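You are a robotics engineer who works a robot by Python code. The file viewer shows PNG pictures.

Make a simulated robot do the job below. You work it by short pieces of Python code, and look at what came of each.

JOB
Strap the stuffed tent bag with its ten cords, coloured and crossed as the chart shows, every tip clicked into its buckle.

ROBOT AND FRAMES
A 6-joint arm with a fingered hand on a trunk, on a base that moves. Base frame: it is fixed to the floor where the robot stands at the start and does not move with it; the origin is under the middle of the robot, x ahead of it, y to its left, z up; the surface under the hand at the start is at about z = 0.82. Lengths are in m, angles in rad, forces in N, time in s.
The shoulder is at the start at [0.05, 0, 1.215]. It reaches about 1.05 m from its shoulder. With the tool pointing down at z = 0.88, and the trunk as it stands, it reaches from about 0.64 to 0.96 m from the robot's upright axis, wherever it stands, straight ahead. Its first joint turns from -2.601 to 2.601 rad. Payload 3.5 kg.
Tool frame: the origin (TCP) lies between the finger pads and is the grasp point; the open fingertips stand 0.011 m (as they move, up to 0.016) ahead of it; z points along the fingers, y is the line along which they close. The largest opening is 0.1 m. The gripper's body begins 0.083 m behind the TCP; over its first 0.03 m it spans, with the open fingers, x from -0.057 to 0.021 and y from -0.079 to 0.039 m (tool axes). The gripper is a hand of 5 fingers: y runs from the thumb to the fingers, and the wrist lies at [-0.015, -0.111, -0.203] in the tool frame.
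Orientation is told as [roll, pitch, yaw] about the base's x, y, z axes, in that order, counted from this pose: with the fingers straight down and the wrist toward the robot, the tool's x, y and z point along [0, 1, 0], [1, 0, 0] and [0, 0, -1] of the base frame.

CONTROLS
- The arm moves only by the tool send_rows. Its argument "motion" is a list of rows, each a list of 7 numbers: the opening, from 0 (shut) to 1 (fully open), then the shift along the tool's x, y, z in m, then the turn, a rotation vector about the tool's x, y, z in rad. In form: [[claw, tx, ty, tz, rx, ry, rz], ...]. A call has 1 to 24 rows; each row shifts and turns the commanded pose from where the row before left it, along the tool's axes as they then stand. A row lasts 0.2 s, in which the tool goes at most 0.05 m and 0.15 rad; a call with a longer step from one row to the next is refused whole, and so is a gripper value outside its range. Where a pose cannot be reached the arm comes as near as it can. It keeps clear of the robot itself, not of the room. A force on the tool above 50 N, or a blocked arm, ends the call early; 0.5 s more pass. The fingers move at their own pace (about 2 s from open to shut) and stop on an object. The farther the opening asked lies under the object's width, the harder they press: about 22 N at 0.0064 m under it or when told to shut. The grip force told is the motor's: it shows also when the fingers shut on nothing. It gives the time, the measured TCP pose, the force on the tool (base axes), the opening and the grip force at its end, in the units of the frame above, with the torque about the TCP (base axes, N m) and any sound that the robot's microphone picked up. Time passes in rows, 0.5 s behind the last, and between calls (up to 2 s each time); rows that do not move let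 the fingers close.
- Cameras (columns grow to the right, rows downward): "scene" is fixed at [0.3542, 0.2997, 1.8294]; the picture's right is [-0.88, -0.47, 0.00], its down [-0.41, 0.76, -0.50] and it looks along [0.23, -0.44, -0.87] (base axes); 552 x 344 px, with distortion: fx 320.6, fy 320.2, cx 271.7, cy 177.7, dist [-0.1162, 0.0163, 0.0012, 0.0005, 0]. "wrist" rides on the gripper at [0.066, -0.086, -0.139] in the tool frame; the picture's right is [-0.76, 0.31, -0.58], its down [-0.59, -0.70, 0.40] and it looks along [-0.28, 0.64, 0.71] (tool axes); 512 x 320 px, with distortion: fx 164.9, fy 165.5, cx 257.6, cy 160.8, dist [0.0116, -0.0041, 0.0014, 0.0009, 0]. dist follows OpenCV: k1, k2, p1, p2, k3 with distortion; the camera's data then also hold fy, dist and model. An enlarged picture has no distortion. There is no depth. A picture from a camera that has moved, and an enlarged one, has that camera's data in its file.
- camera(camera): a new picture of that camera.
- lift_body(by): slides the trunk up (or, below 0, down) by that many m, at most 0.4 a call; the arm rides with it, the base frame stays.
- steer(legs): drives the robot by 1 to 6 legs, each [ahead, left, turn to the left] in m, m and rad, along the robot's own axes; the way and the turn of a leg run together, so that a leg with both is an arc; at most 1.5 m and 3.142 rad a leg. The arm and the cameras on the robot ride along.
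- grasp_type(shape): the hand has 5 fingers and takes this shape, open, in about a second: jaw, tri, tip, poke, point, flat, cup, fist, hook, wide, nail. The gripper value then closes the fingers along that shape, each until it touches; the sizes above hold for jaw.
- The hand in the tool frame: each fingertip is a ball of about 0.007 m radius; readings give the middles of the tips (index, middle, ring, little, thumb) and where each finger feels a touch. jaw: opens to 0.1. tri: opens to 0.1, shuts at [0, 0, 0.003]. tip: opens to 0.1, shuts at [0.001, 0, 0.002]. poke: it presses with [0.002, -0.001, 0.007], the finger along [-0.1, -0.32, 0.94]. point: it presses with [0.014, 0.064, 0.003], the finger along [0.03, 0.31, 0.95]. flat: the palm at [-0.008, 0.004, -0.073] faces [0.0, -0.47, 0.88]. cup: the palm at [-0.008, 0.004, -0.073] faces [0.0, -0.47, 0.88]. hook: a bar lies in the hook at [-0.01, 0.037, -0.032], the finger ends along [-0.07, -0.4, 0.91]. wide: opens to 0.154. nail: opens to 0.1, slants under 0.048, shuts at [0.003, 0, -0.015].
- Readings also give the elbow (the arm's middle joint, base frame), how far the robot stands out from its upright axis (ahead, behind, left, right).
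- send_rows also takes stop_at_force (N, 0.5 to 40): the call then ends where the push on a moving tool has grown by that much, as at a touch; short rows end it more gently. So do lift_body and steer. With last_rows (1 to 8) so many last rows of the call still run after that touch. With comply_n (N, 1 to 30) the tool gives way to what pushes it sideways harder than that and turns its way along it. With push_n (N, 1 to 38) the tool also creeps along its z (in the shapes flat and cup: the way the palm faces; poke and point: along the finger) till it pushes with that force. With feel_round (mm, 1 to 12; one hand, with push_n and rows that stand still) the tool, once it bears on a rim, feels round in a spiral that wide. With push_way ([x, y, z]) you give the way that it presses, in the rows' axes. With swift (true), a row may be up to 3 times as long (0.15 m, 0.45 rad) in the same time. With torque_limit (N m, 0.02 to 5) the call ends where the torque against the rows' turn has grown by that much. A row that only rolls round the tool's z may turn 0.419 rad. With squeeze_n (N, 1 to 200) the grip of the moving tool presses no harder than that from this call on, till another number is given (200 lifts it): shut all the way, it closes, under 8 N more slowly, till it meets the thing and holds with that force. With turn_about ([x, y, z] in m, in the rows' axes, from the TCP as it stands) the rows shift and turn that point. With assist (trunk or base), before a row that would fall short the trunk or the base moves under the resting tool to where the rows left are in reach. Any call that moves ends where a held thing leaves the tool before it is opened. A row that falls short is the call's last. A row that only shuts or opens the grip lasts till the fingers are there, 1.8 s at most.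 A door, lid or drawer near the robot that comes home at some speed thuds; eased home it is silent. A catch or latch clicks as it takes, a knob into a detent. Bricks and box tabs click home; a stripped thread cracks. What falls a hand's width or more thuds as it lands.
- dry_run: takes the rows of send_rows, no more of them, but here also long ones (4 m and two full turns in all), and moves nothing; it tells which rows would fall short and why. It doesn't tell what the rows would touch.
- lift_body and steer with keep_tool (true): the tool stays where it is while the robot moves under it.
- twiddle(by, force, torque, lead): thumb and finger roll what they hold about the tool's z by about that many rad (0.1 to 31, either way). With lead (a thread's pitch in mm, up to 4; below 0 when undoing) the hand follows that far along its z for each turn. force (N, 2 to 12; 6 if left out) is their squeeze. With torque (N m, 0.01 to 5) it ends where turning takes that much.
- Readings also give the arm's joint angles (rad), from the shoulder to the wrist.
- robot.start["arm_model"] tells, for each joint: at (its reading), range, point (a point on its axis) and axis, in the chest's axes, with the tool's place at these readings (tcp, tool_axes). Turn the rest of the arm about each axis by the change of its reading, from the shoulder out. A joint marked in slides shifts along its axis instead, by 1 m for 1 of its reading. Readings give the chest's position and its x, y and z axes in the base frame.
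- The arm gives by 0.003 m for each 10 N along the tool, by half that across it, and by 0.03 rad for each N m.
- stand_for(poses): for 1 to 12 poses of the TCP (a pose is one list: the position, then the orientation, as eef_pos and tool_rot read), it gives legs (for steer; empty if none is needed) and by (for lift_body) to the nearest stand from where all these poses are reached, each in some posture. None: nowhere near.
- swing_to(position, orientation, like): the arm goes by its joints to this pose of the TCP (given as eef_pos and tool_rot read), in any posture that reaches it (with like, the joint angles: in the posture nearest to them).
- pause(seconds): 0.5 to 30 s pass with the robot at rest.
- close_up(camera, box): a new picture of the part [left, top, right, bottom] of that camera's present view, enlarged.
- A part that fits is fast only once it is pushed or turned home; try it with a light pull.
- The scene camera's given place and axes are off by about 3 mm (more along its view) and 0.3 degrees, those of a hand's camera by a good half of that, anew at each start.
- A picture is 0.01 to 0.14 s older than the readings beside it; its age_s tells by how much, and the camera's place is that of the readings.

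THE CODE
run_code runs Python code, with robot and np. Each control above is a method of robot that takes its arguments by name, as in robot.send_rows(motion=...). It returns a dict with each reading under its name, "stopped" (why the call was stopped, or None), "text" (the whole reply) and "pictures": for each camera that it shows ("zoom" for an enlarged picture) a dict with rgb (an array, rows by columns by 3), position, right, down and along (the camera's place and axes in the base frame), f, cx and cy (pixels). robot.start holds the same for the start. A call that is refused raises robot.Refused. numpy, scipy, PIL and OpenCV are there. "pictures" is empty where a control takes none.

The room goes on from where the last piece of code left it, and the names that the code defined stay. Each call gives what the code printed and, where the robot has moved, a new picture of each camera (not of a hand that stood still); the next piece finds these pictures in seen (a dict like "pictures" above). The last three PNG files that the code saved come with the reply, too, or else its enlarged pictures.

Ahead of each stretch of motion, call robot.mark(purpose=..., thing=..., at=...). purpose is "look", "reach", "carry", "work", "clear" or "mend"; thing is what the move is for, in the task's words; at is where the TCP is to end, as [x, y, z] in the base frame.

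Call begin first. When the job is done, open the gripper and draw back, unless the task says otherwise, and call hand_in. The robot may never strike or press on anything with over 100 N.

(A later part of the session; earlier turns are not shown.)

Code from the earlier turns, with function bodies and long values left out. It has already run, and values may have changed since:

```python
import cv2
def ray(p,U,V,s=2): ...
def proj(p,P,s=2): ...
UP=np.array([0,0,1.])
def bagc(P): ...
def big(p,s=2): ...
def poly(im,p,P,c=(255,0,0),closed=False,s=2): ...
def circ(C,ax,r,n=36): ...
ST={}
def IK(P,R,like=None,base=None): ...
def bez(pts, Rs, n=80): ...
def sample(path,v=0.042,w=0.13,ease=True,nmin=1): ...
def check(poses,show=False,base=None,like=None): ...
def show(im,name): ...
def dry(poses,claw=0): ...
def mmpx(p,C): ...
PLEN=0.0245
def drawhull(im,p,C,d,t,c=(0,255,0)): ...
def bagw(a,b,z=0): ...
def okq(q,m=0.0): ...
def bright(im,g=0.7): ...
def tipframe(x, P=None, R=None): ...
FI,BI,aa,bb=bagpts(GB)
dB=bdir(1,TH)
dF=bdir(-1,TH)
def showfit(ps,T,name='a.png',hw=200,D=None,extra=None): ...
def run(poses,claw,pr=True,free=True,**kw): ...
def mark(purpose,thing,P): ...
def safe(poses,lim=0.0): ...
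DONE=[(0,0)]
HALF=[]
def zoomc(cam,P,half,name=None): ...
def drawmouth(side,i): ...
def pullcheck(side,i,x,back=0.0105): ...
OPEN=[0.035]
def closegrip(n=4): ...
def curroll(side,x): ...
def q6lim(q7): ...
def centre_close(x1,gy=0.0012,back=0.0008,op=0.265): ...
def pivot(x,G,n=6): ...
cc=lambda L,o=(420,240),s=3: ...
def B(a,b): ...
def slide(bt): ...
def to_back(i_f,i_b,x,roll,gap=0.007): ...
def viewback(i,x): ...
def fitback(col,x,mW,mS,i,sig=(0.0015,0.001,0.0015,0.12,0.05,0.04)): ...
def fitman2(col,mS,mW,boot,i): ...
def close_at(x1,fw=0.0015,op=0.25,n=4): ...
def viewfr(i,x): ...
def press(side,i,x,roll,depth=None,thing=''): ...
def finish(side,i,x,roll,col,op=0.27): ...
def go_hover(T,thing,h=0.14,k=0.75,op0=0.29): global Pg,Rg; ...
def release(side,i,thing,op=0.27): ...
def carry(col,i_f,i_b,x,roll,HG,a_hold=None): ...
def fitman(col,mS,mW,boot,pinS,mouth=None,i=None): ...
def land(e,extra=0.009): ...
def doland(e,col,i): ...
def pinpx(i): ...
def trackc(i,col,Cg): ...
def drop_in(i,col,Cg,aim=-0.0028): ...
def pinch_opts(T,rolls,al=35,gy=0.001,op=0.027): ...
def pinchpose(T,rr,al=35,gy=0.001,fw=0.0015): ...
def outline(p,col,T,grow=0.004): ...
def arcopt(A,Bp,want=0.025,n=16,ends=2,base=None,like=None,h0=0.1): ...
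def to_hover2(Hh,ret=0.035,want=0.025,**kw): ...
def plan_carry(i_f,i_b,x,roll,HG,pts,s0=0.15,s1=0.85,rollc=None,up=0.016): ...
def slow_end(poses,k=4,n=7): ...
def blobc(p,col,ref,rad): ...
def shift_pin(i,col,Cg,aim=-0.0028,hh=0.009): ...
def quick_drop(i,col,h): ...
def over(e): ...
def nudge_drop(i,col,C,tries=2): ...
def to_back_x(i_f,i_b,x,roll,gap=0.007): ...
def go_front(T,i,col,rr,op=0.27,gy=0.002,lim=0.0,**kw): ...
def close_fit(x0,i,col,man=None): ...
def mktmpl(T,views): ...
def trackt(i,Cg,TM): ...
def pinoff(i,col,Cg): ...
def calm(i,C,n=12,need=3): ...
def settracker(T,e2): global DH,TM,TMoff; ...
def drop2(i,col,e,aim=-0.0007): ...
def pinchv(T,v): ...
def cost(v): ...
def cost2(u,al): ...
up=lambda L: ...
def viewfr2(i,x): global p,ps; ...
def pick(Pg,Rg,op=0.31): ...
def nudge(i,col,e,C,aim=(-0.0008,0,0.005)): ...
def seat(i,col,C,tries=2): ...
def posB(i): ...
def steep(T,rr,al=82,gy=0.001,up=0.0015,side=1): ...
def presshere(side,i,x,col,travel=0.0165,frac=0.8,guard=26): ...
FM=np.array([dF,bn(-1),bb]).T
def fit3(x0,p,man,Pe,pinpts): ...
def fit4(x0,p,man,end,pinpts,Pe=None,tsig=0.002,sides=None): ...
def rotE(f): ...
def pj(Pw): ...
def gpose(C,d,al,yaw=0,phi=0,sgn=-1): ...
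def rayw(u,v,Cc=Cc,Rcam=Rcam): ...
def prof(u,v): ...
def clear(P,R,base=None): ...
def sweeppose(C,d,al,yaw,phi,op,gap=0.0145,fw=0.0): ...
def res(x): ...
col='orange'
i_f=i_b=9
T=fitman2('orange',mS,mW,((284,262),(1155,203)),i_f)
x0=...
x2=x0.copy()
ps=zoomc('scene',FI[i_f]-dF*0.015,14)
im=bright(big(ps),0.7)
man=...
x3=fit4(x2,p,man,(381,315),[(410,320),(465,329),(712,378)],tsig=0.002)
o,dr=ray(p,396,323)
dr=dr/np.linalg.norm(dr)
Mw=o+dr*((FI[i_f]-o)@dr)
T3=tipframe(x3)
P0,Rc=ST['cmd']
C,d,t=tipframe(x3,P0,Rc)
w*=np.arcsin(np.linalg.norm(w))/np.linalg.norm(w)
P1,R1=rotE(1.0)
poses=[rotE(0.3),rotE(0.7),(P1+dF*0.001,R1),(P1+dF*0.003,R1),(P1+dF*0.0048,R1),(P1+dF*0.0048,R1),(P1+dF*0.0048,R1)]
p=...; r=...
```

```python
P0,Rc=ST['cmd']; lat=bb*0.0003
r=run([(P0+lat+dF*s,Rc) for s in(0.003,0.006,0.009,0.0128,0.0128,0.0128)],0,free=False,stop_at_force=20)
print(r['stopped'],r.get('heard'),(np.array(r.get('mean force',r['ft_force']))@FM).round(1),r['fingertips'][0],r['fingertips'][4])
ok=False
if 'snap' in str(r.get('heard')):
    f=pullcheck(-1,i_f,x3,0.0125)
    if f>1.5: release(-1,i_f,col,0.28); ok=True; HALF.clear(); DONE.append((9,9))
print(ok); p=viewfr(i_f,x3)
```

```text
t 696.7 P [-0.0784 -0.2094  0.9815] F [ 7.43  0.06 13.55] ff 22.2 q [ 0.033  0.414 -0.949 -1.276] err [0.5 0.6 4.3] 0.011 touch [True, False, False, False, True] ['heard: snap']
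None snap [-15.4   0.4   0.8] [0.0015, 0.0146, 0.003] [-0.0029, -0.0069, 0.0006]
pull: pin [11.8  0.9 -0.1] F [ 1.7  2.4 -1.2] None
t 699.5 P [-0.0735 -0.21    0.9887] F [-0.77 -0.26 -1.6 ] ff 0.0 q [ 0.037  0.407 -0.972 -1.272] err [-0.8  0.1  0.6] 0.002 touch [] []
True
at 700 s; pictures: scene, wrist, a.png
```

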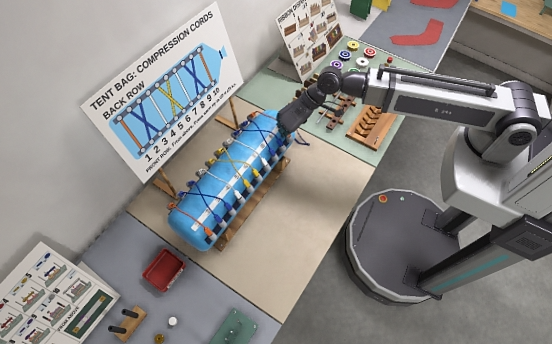

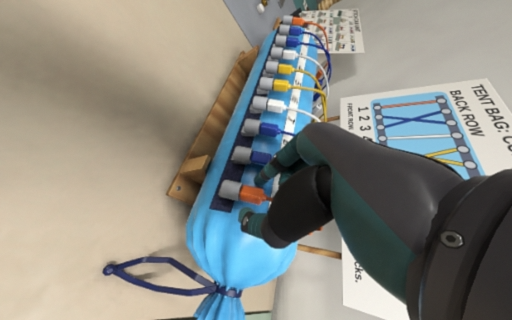

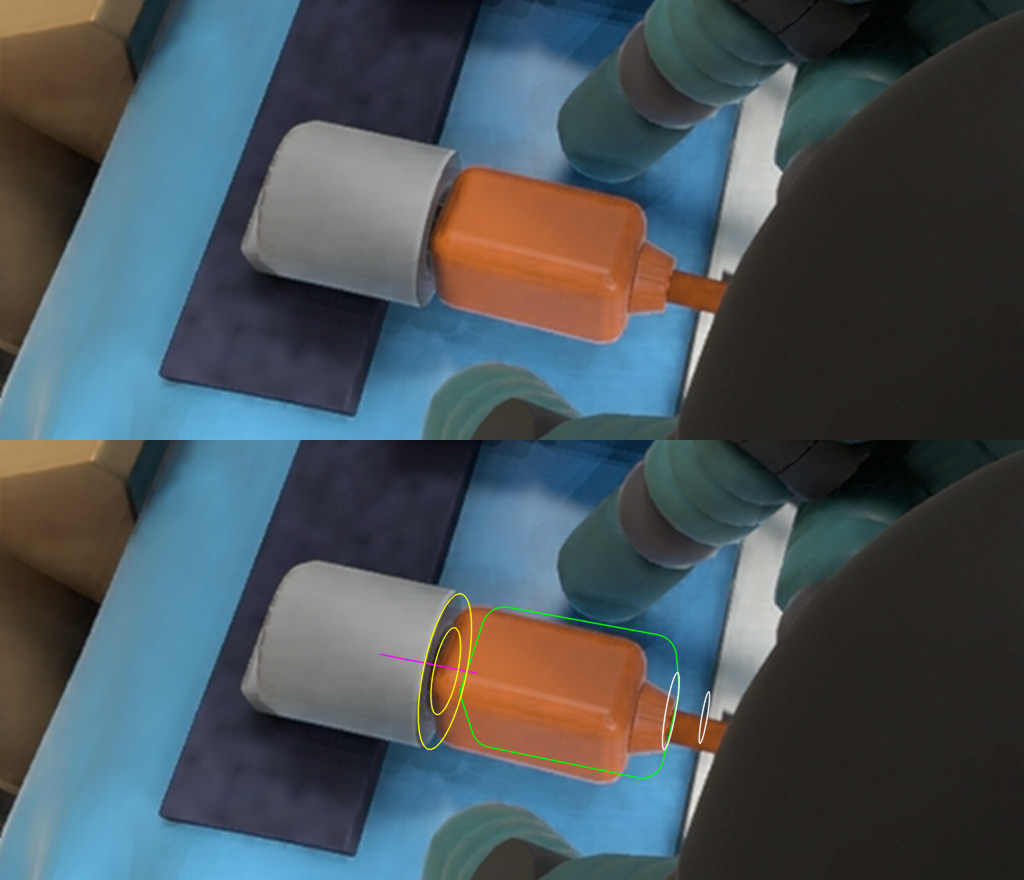

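```python
P0,Rc=ST['cmd']; Pe=bagw(-0.07,-0.27,1.17)
path=bez([P0,P0-Rc[:,2]*0.05,P0-Rc[:,2]*0.06+UP*0.05,Pe],[(0,Rc)])
poses=sample(path,v=0.03,w=0.1); ops=[0.28,0.28]+list(np.linspace(0.4,1,len(poses)-2))
for (P,R),o in zip(poses,ops):
    OPEN[0]=o/10; D=clear(P,R); m=min(D.items(),key=lambda kv:kv[1][0]); print(bagc(P).round(3),IK(P,R)[3].round(3),round(o,2),m[0],round(m[1][0]*1000),m[1][1])
if check(poses) and 'every' in dry(poses):
    mark('clear','strapped tent bag',Pe); r=run(poses+[poses[-1]]*2,ops+[1,1])
```

```text
[-0.077 -0.208  1.001] 0.032 0.28 blocks 4 itip
[-0.082 -0.207  1.027] 0.027 0.28 cords 24 itip
[-0.085 -0.209  1.054] 0.025 0.4 cords 44 itip
[-0.085 -0.215  1.08 ] 0.026 0.5 cords 64 itip
[-0.083 -0.225  1.105] 0.029 0.6 cords 84 itip
[-0.08  -0.238  1.128] 0.033 0.7 cords 103 itip
[-0.075 -0.253  1.15 ] 0.039 0.8 cords 121 itip
[-0.072 -0.265  1.164] 0.043 0.9 cords 134 itip
[-0.07 -0.27  1.17] 0.046 1.0 cords 139 itip
n 9 bad [] min [ 1.549  0.025  0.372 -1.341 -1.261] max [ 1.876  0.046  0.41  -0.994 -1.201] maxstep 0.05
t 702.2 P [-0.0712 -0.2705  1.1705] F [ 0.21 -0.08  0.13] ff 0.0 q [ 0.047  0.407 -1.339 -1.237] err [-1.2 -0.3  0.5] 0.002 touch [] []
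at 702 s; pictures: scene, wrist
```

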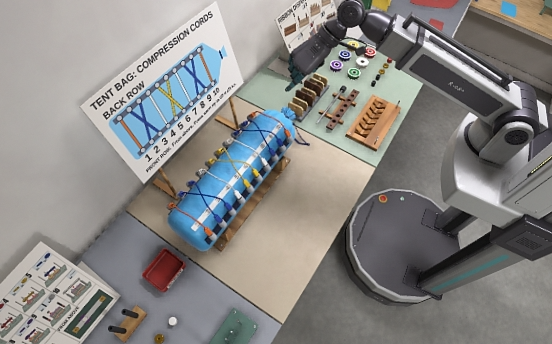

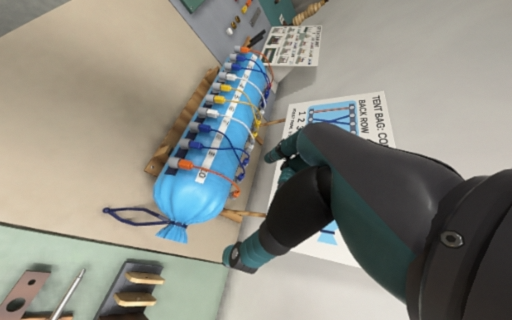

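```python
rows=[]
for side,M,d in((1,BI,dB),(-1,FI,dF)):
    tiles=[]
    for i in range(10):
        pz=zoomc('scene',M[i]-d*0.012,9); im=bright(big(pz),0.85); Cs=M[i]-d*0.0135
        poly(im,pz,circ(Cs-d*0.016,d,0.003),(255,0,255)); u,v=proj(pz,M[i]-d*0.010).astype(int); h=int(0.027/mmpx(pz,M[i]))
        t=cv2.resize(cv2.copyMakeBorder(im,h,h,h,h,cv2.BORDER_CONSTANT)[v:v+2*h,u:u+2*h],(280,280),interpolation=cv2.INTER_AREA); cv2.putText(t,('B' if side>0 else 'F')+str(i+1),(4,20),0,0.7,(255,255,255),2); tiles.append(t)
    rows+=[np.hstack(tiles[:5]),np.hstack(tiles[5:])]
show(np.vstack(rows),'a.png')
pz=robot.close_up(camera='scene',box=[110,40,345,265])['pictures']['zoom']; show(big(pz,3) if pz['rgb'].shape[0]<400 else big(pz),'b.png')
now=robot.camera(camera='scene')['pictures']['scene']
show(np.vstack([big(robot.start['pictures']['scene']),big(now)]),'c.png')
```

```text
at 702 s; pictures: a.png, b.png, c.png
```

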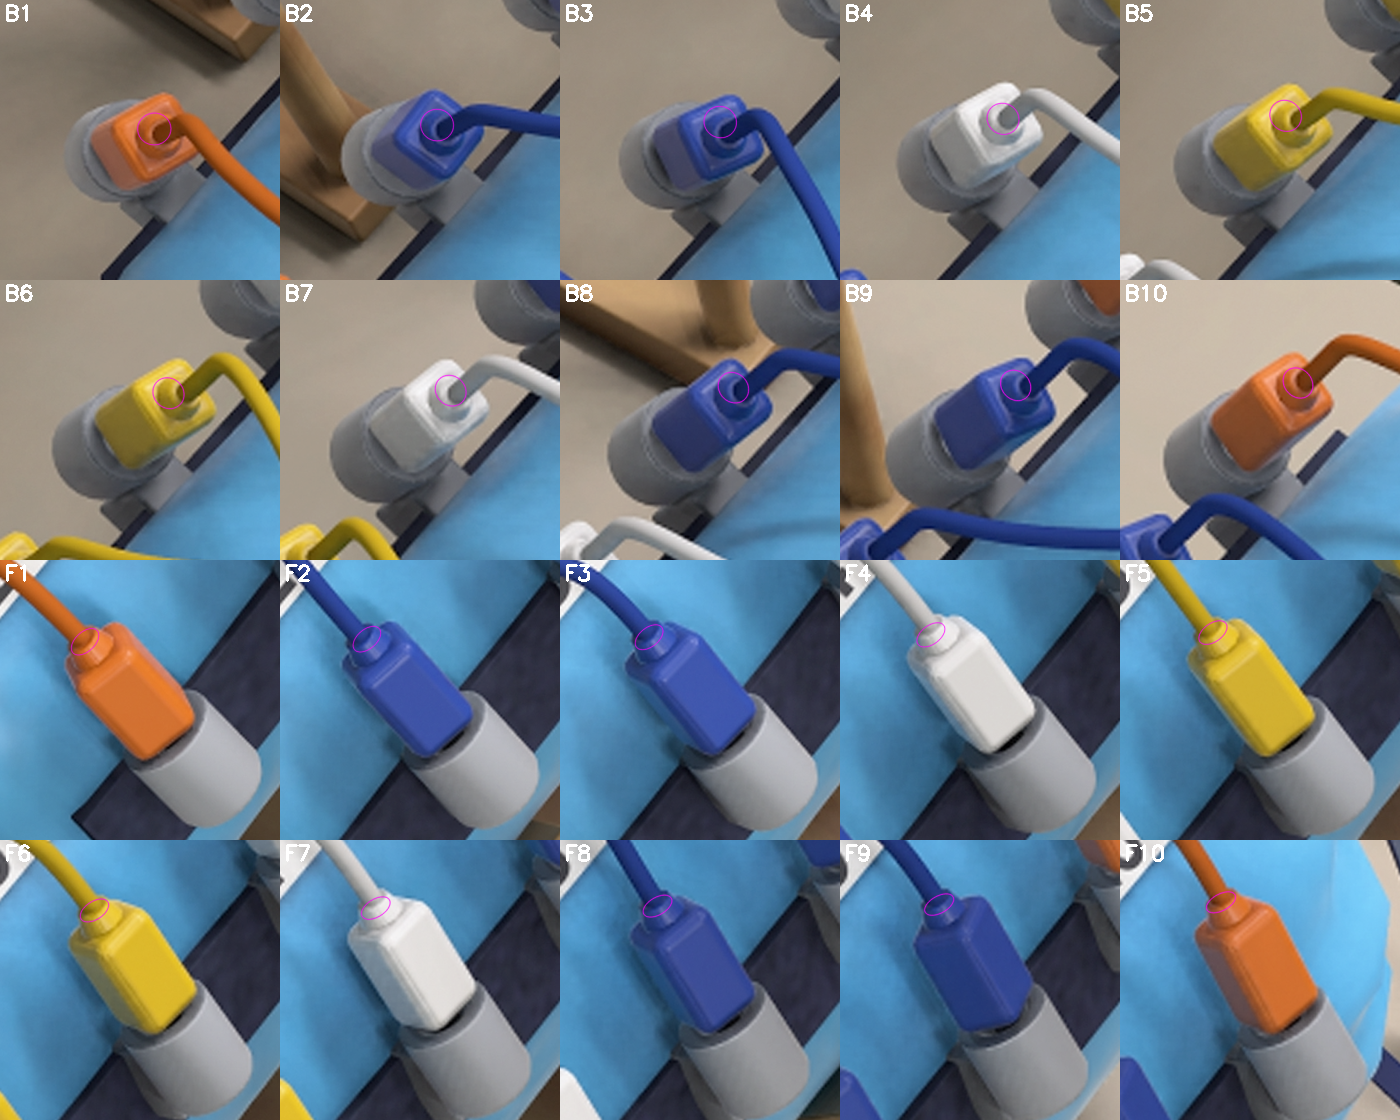

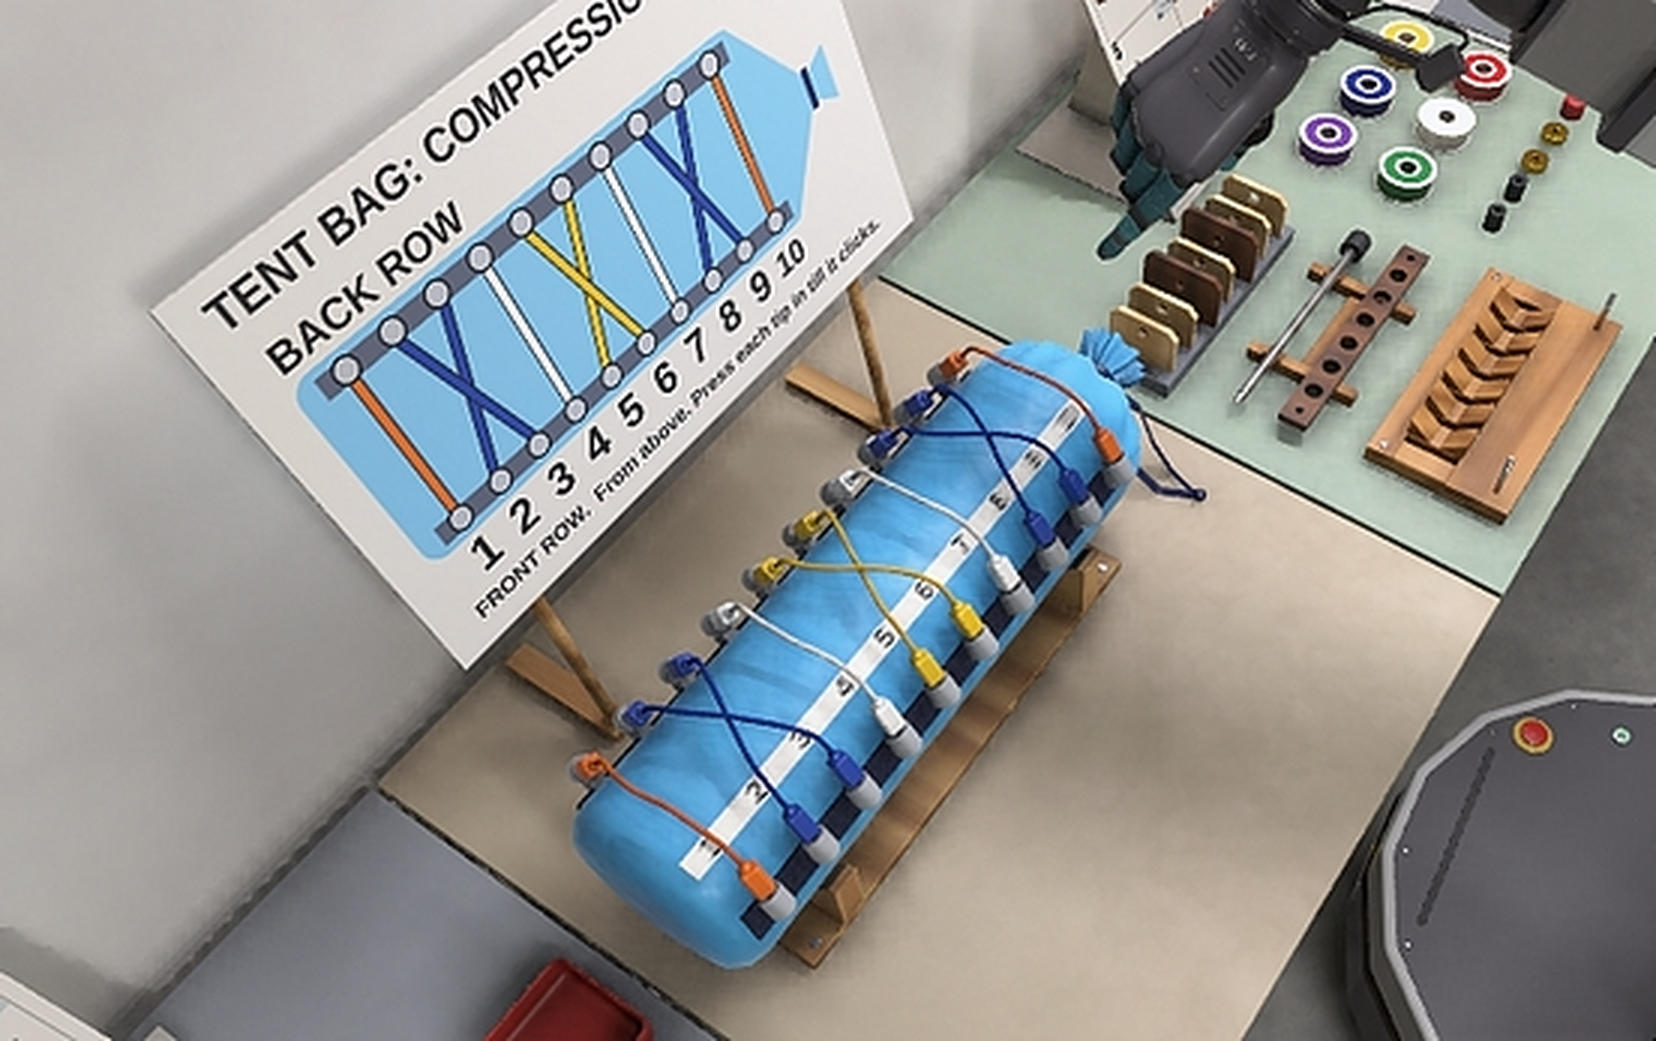

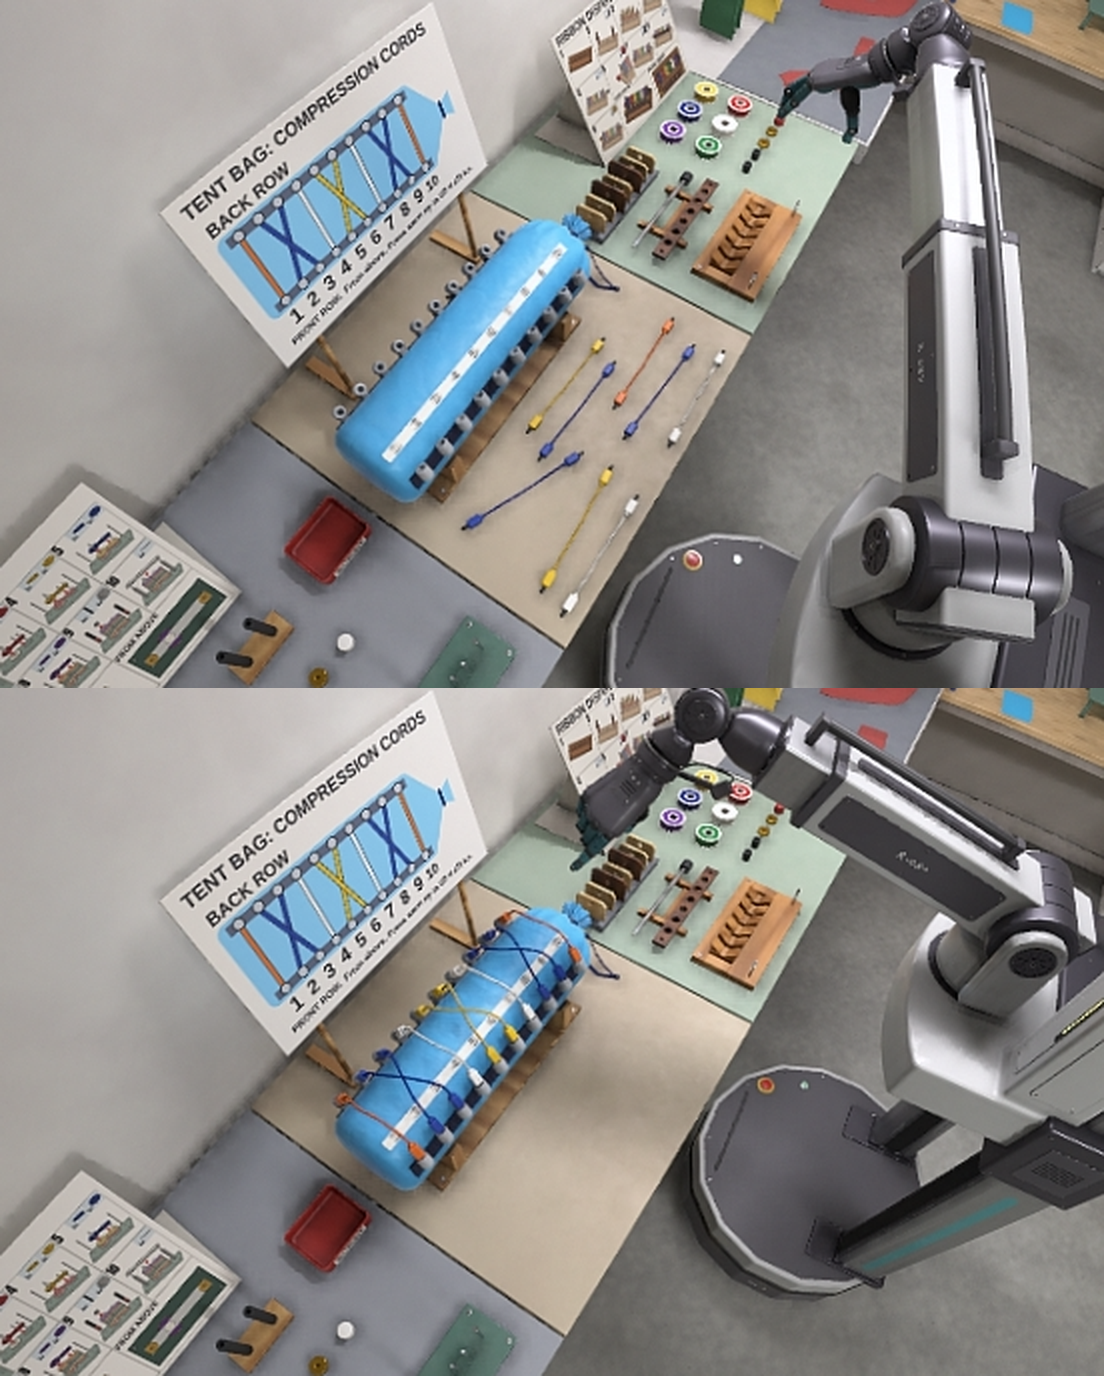

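Request:
hand_in()

```text
Handed in.
```

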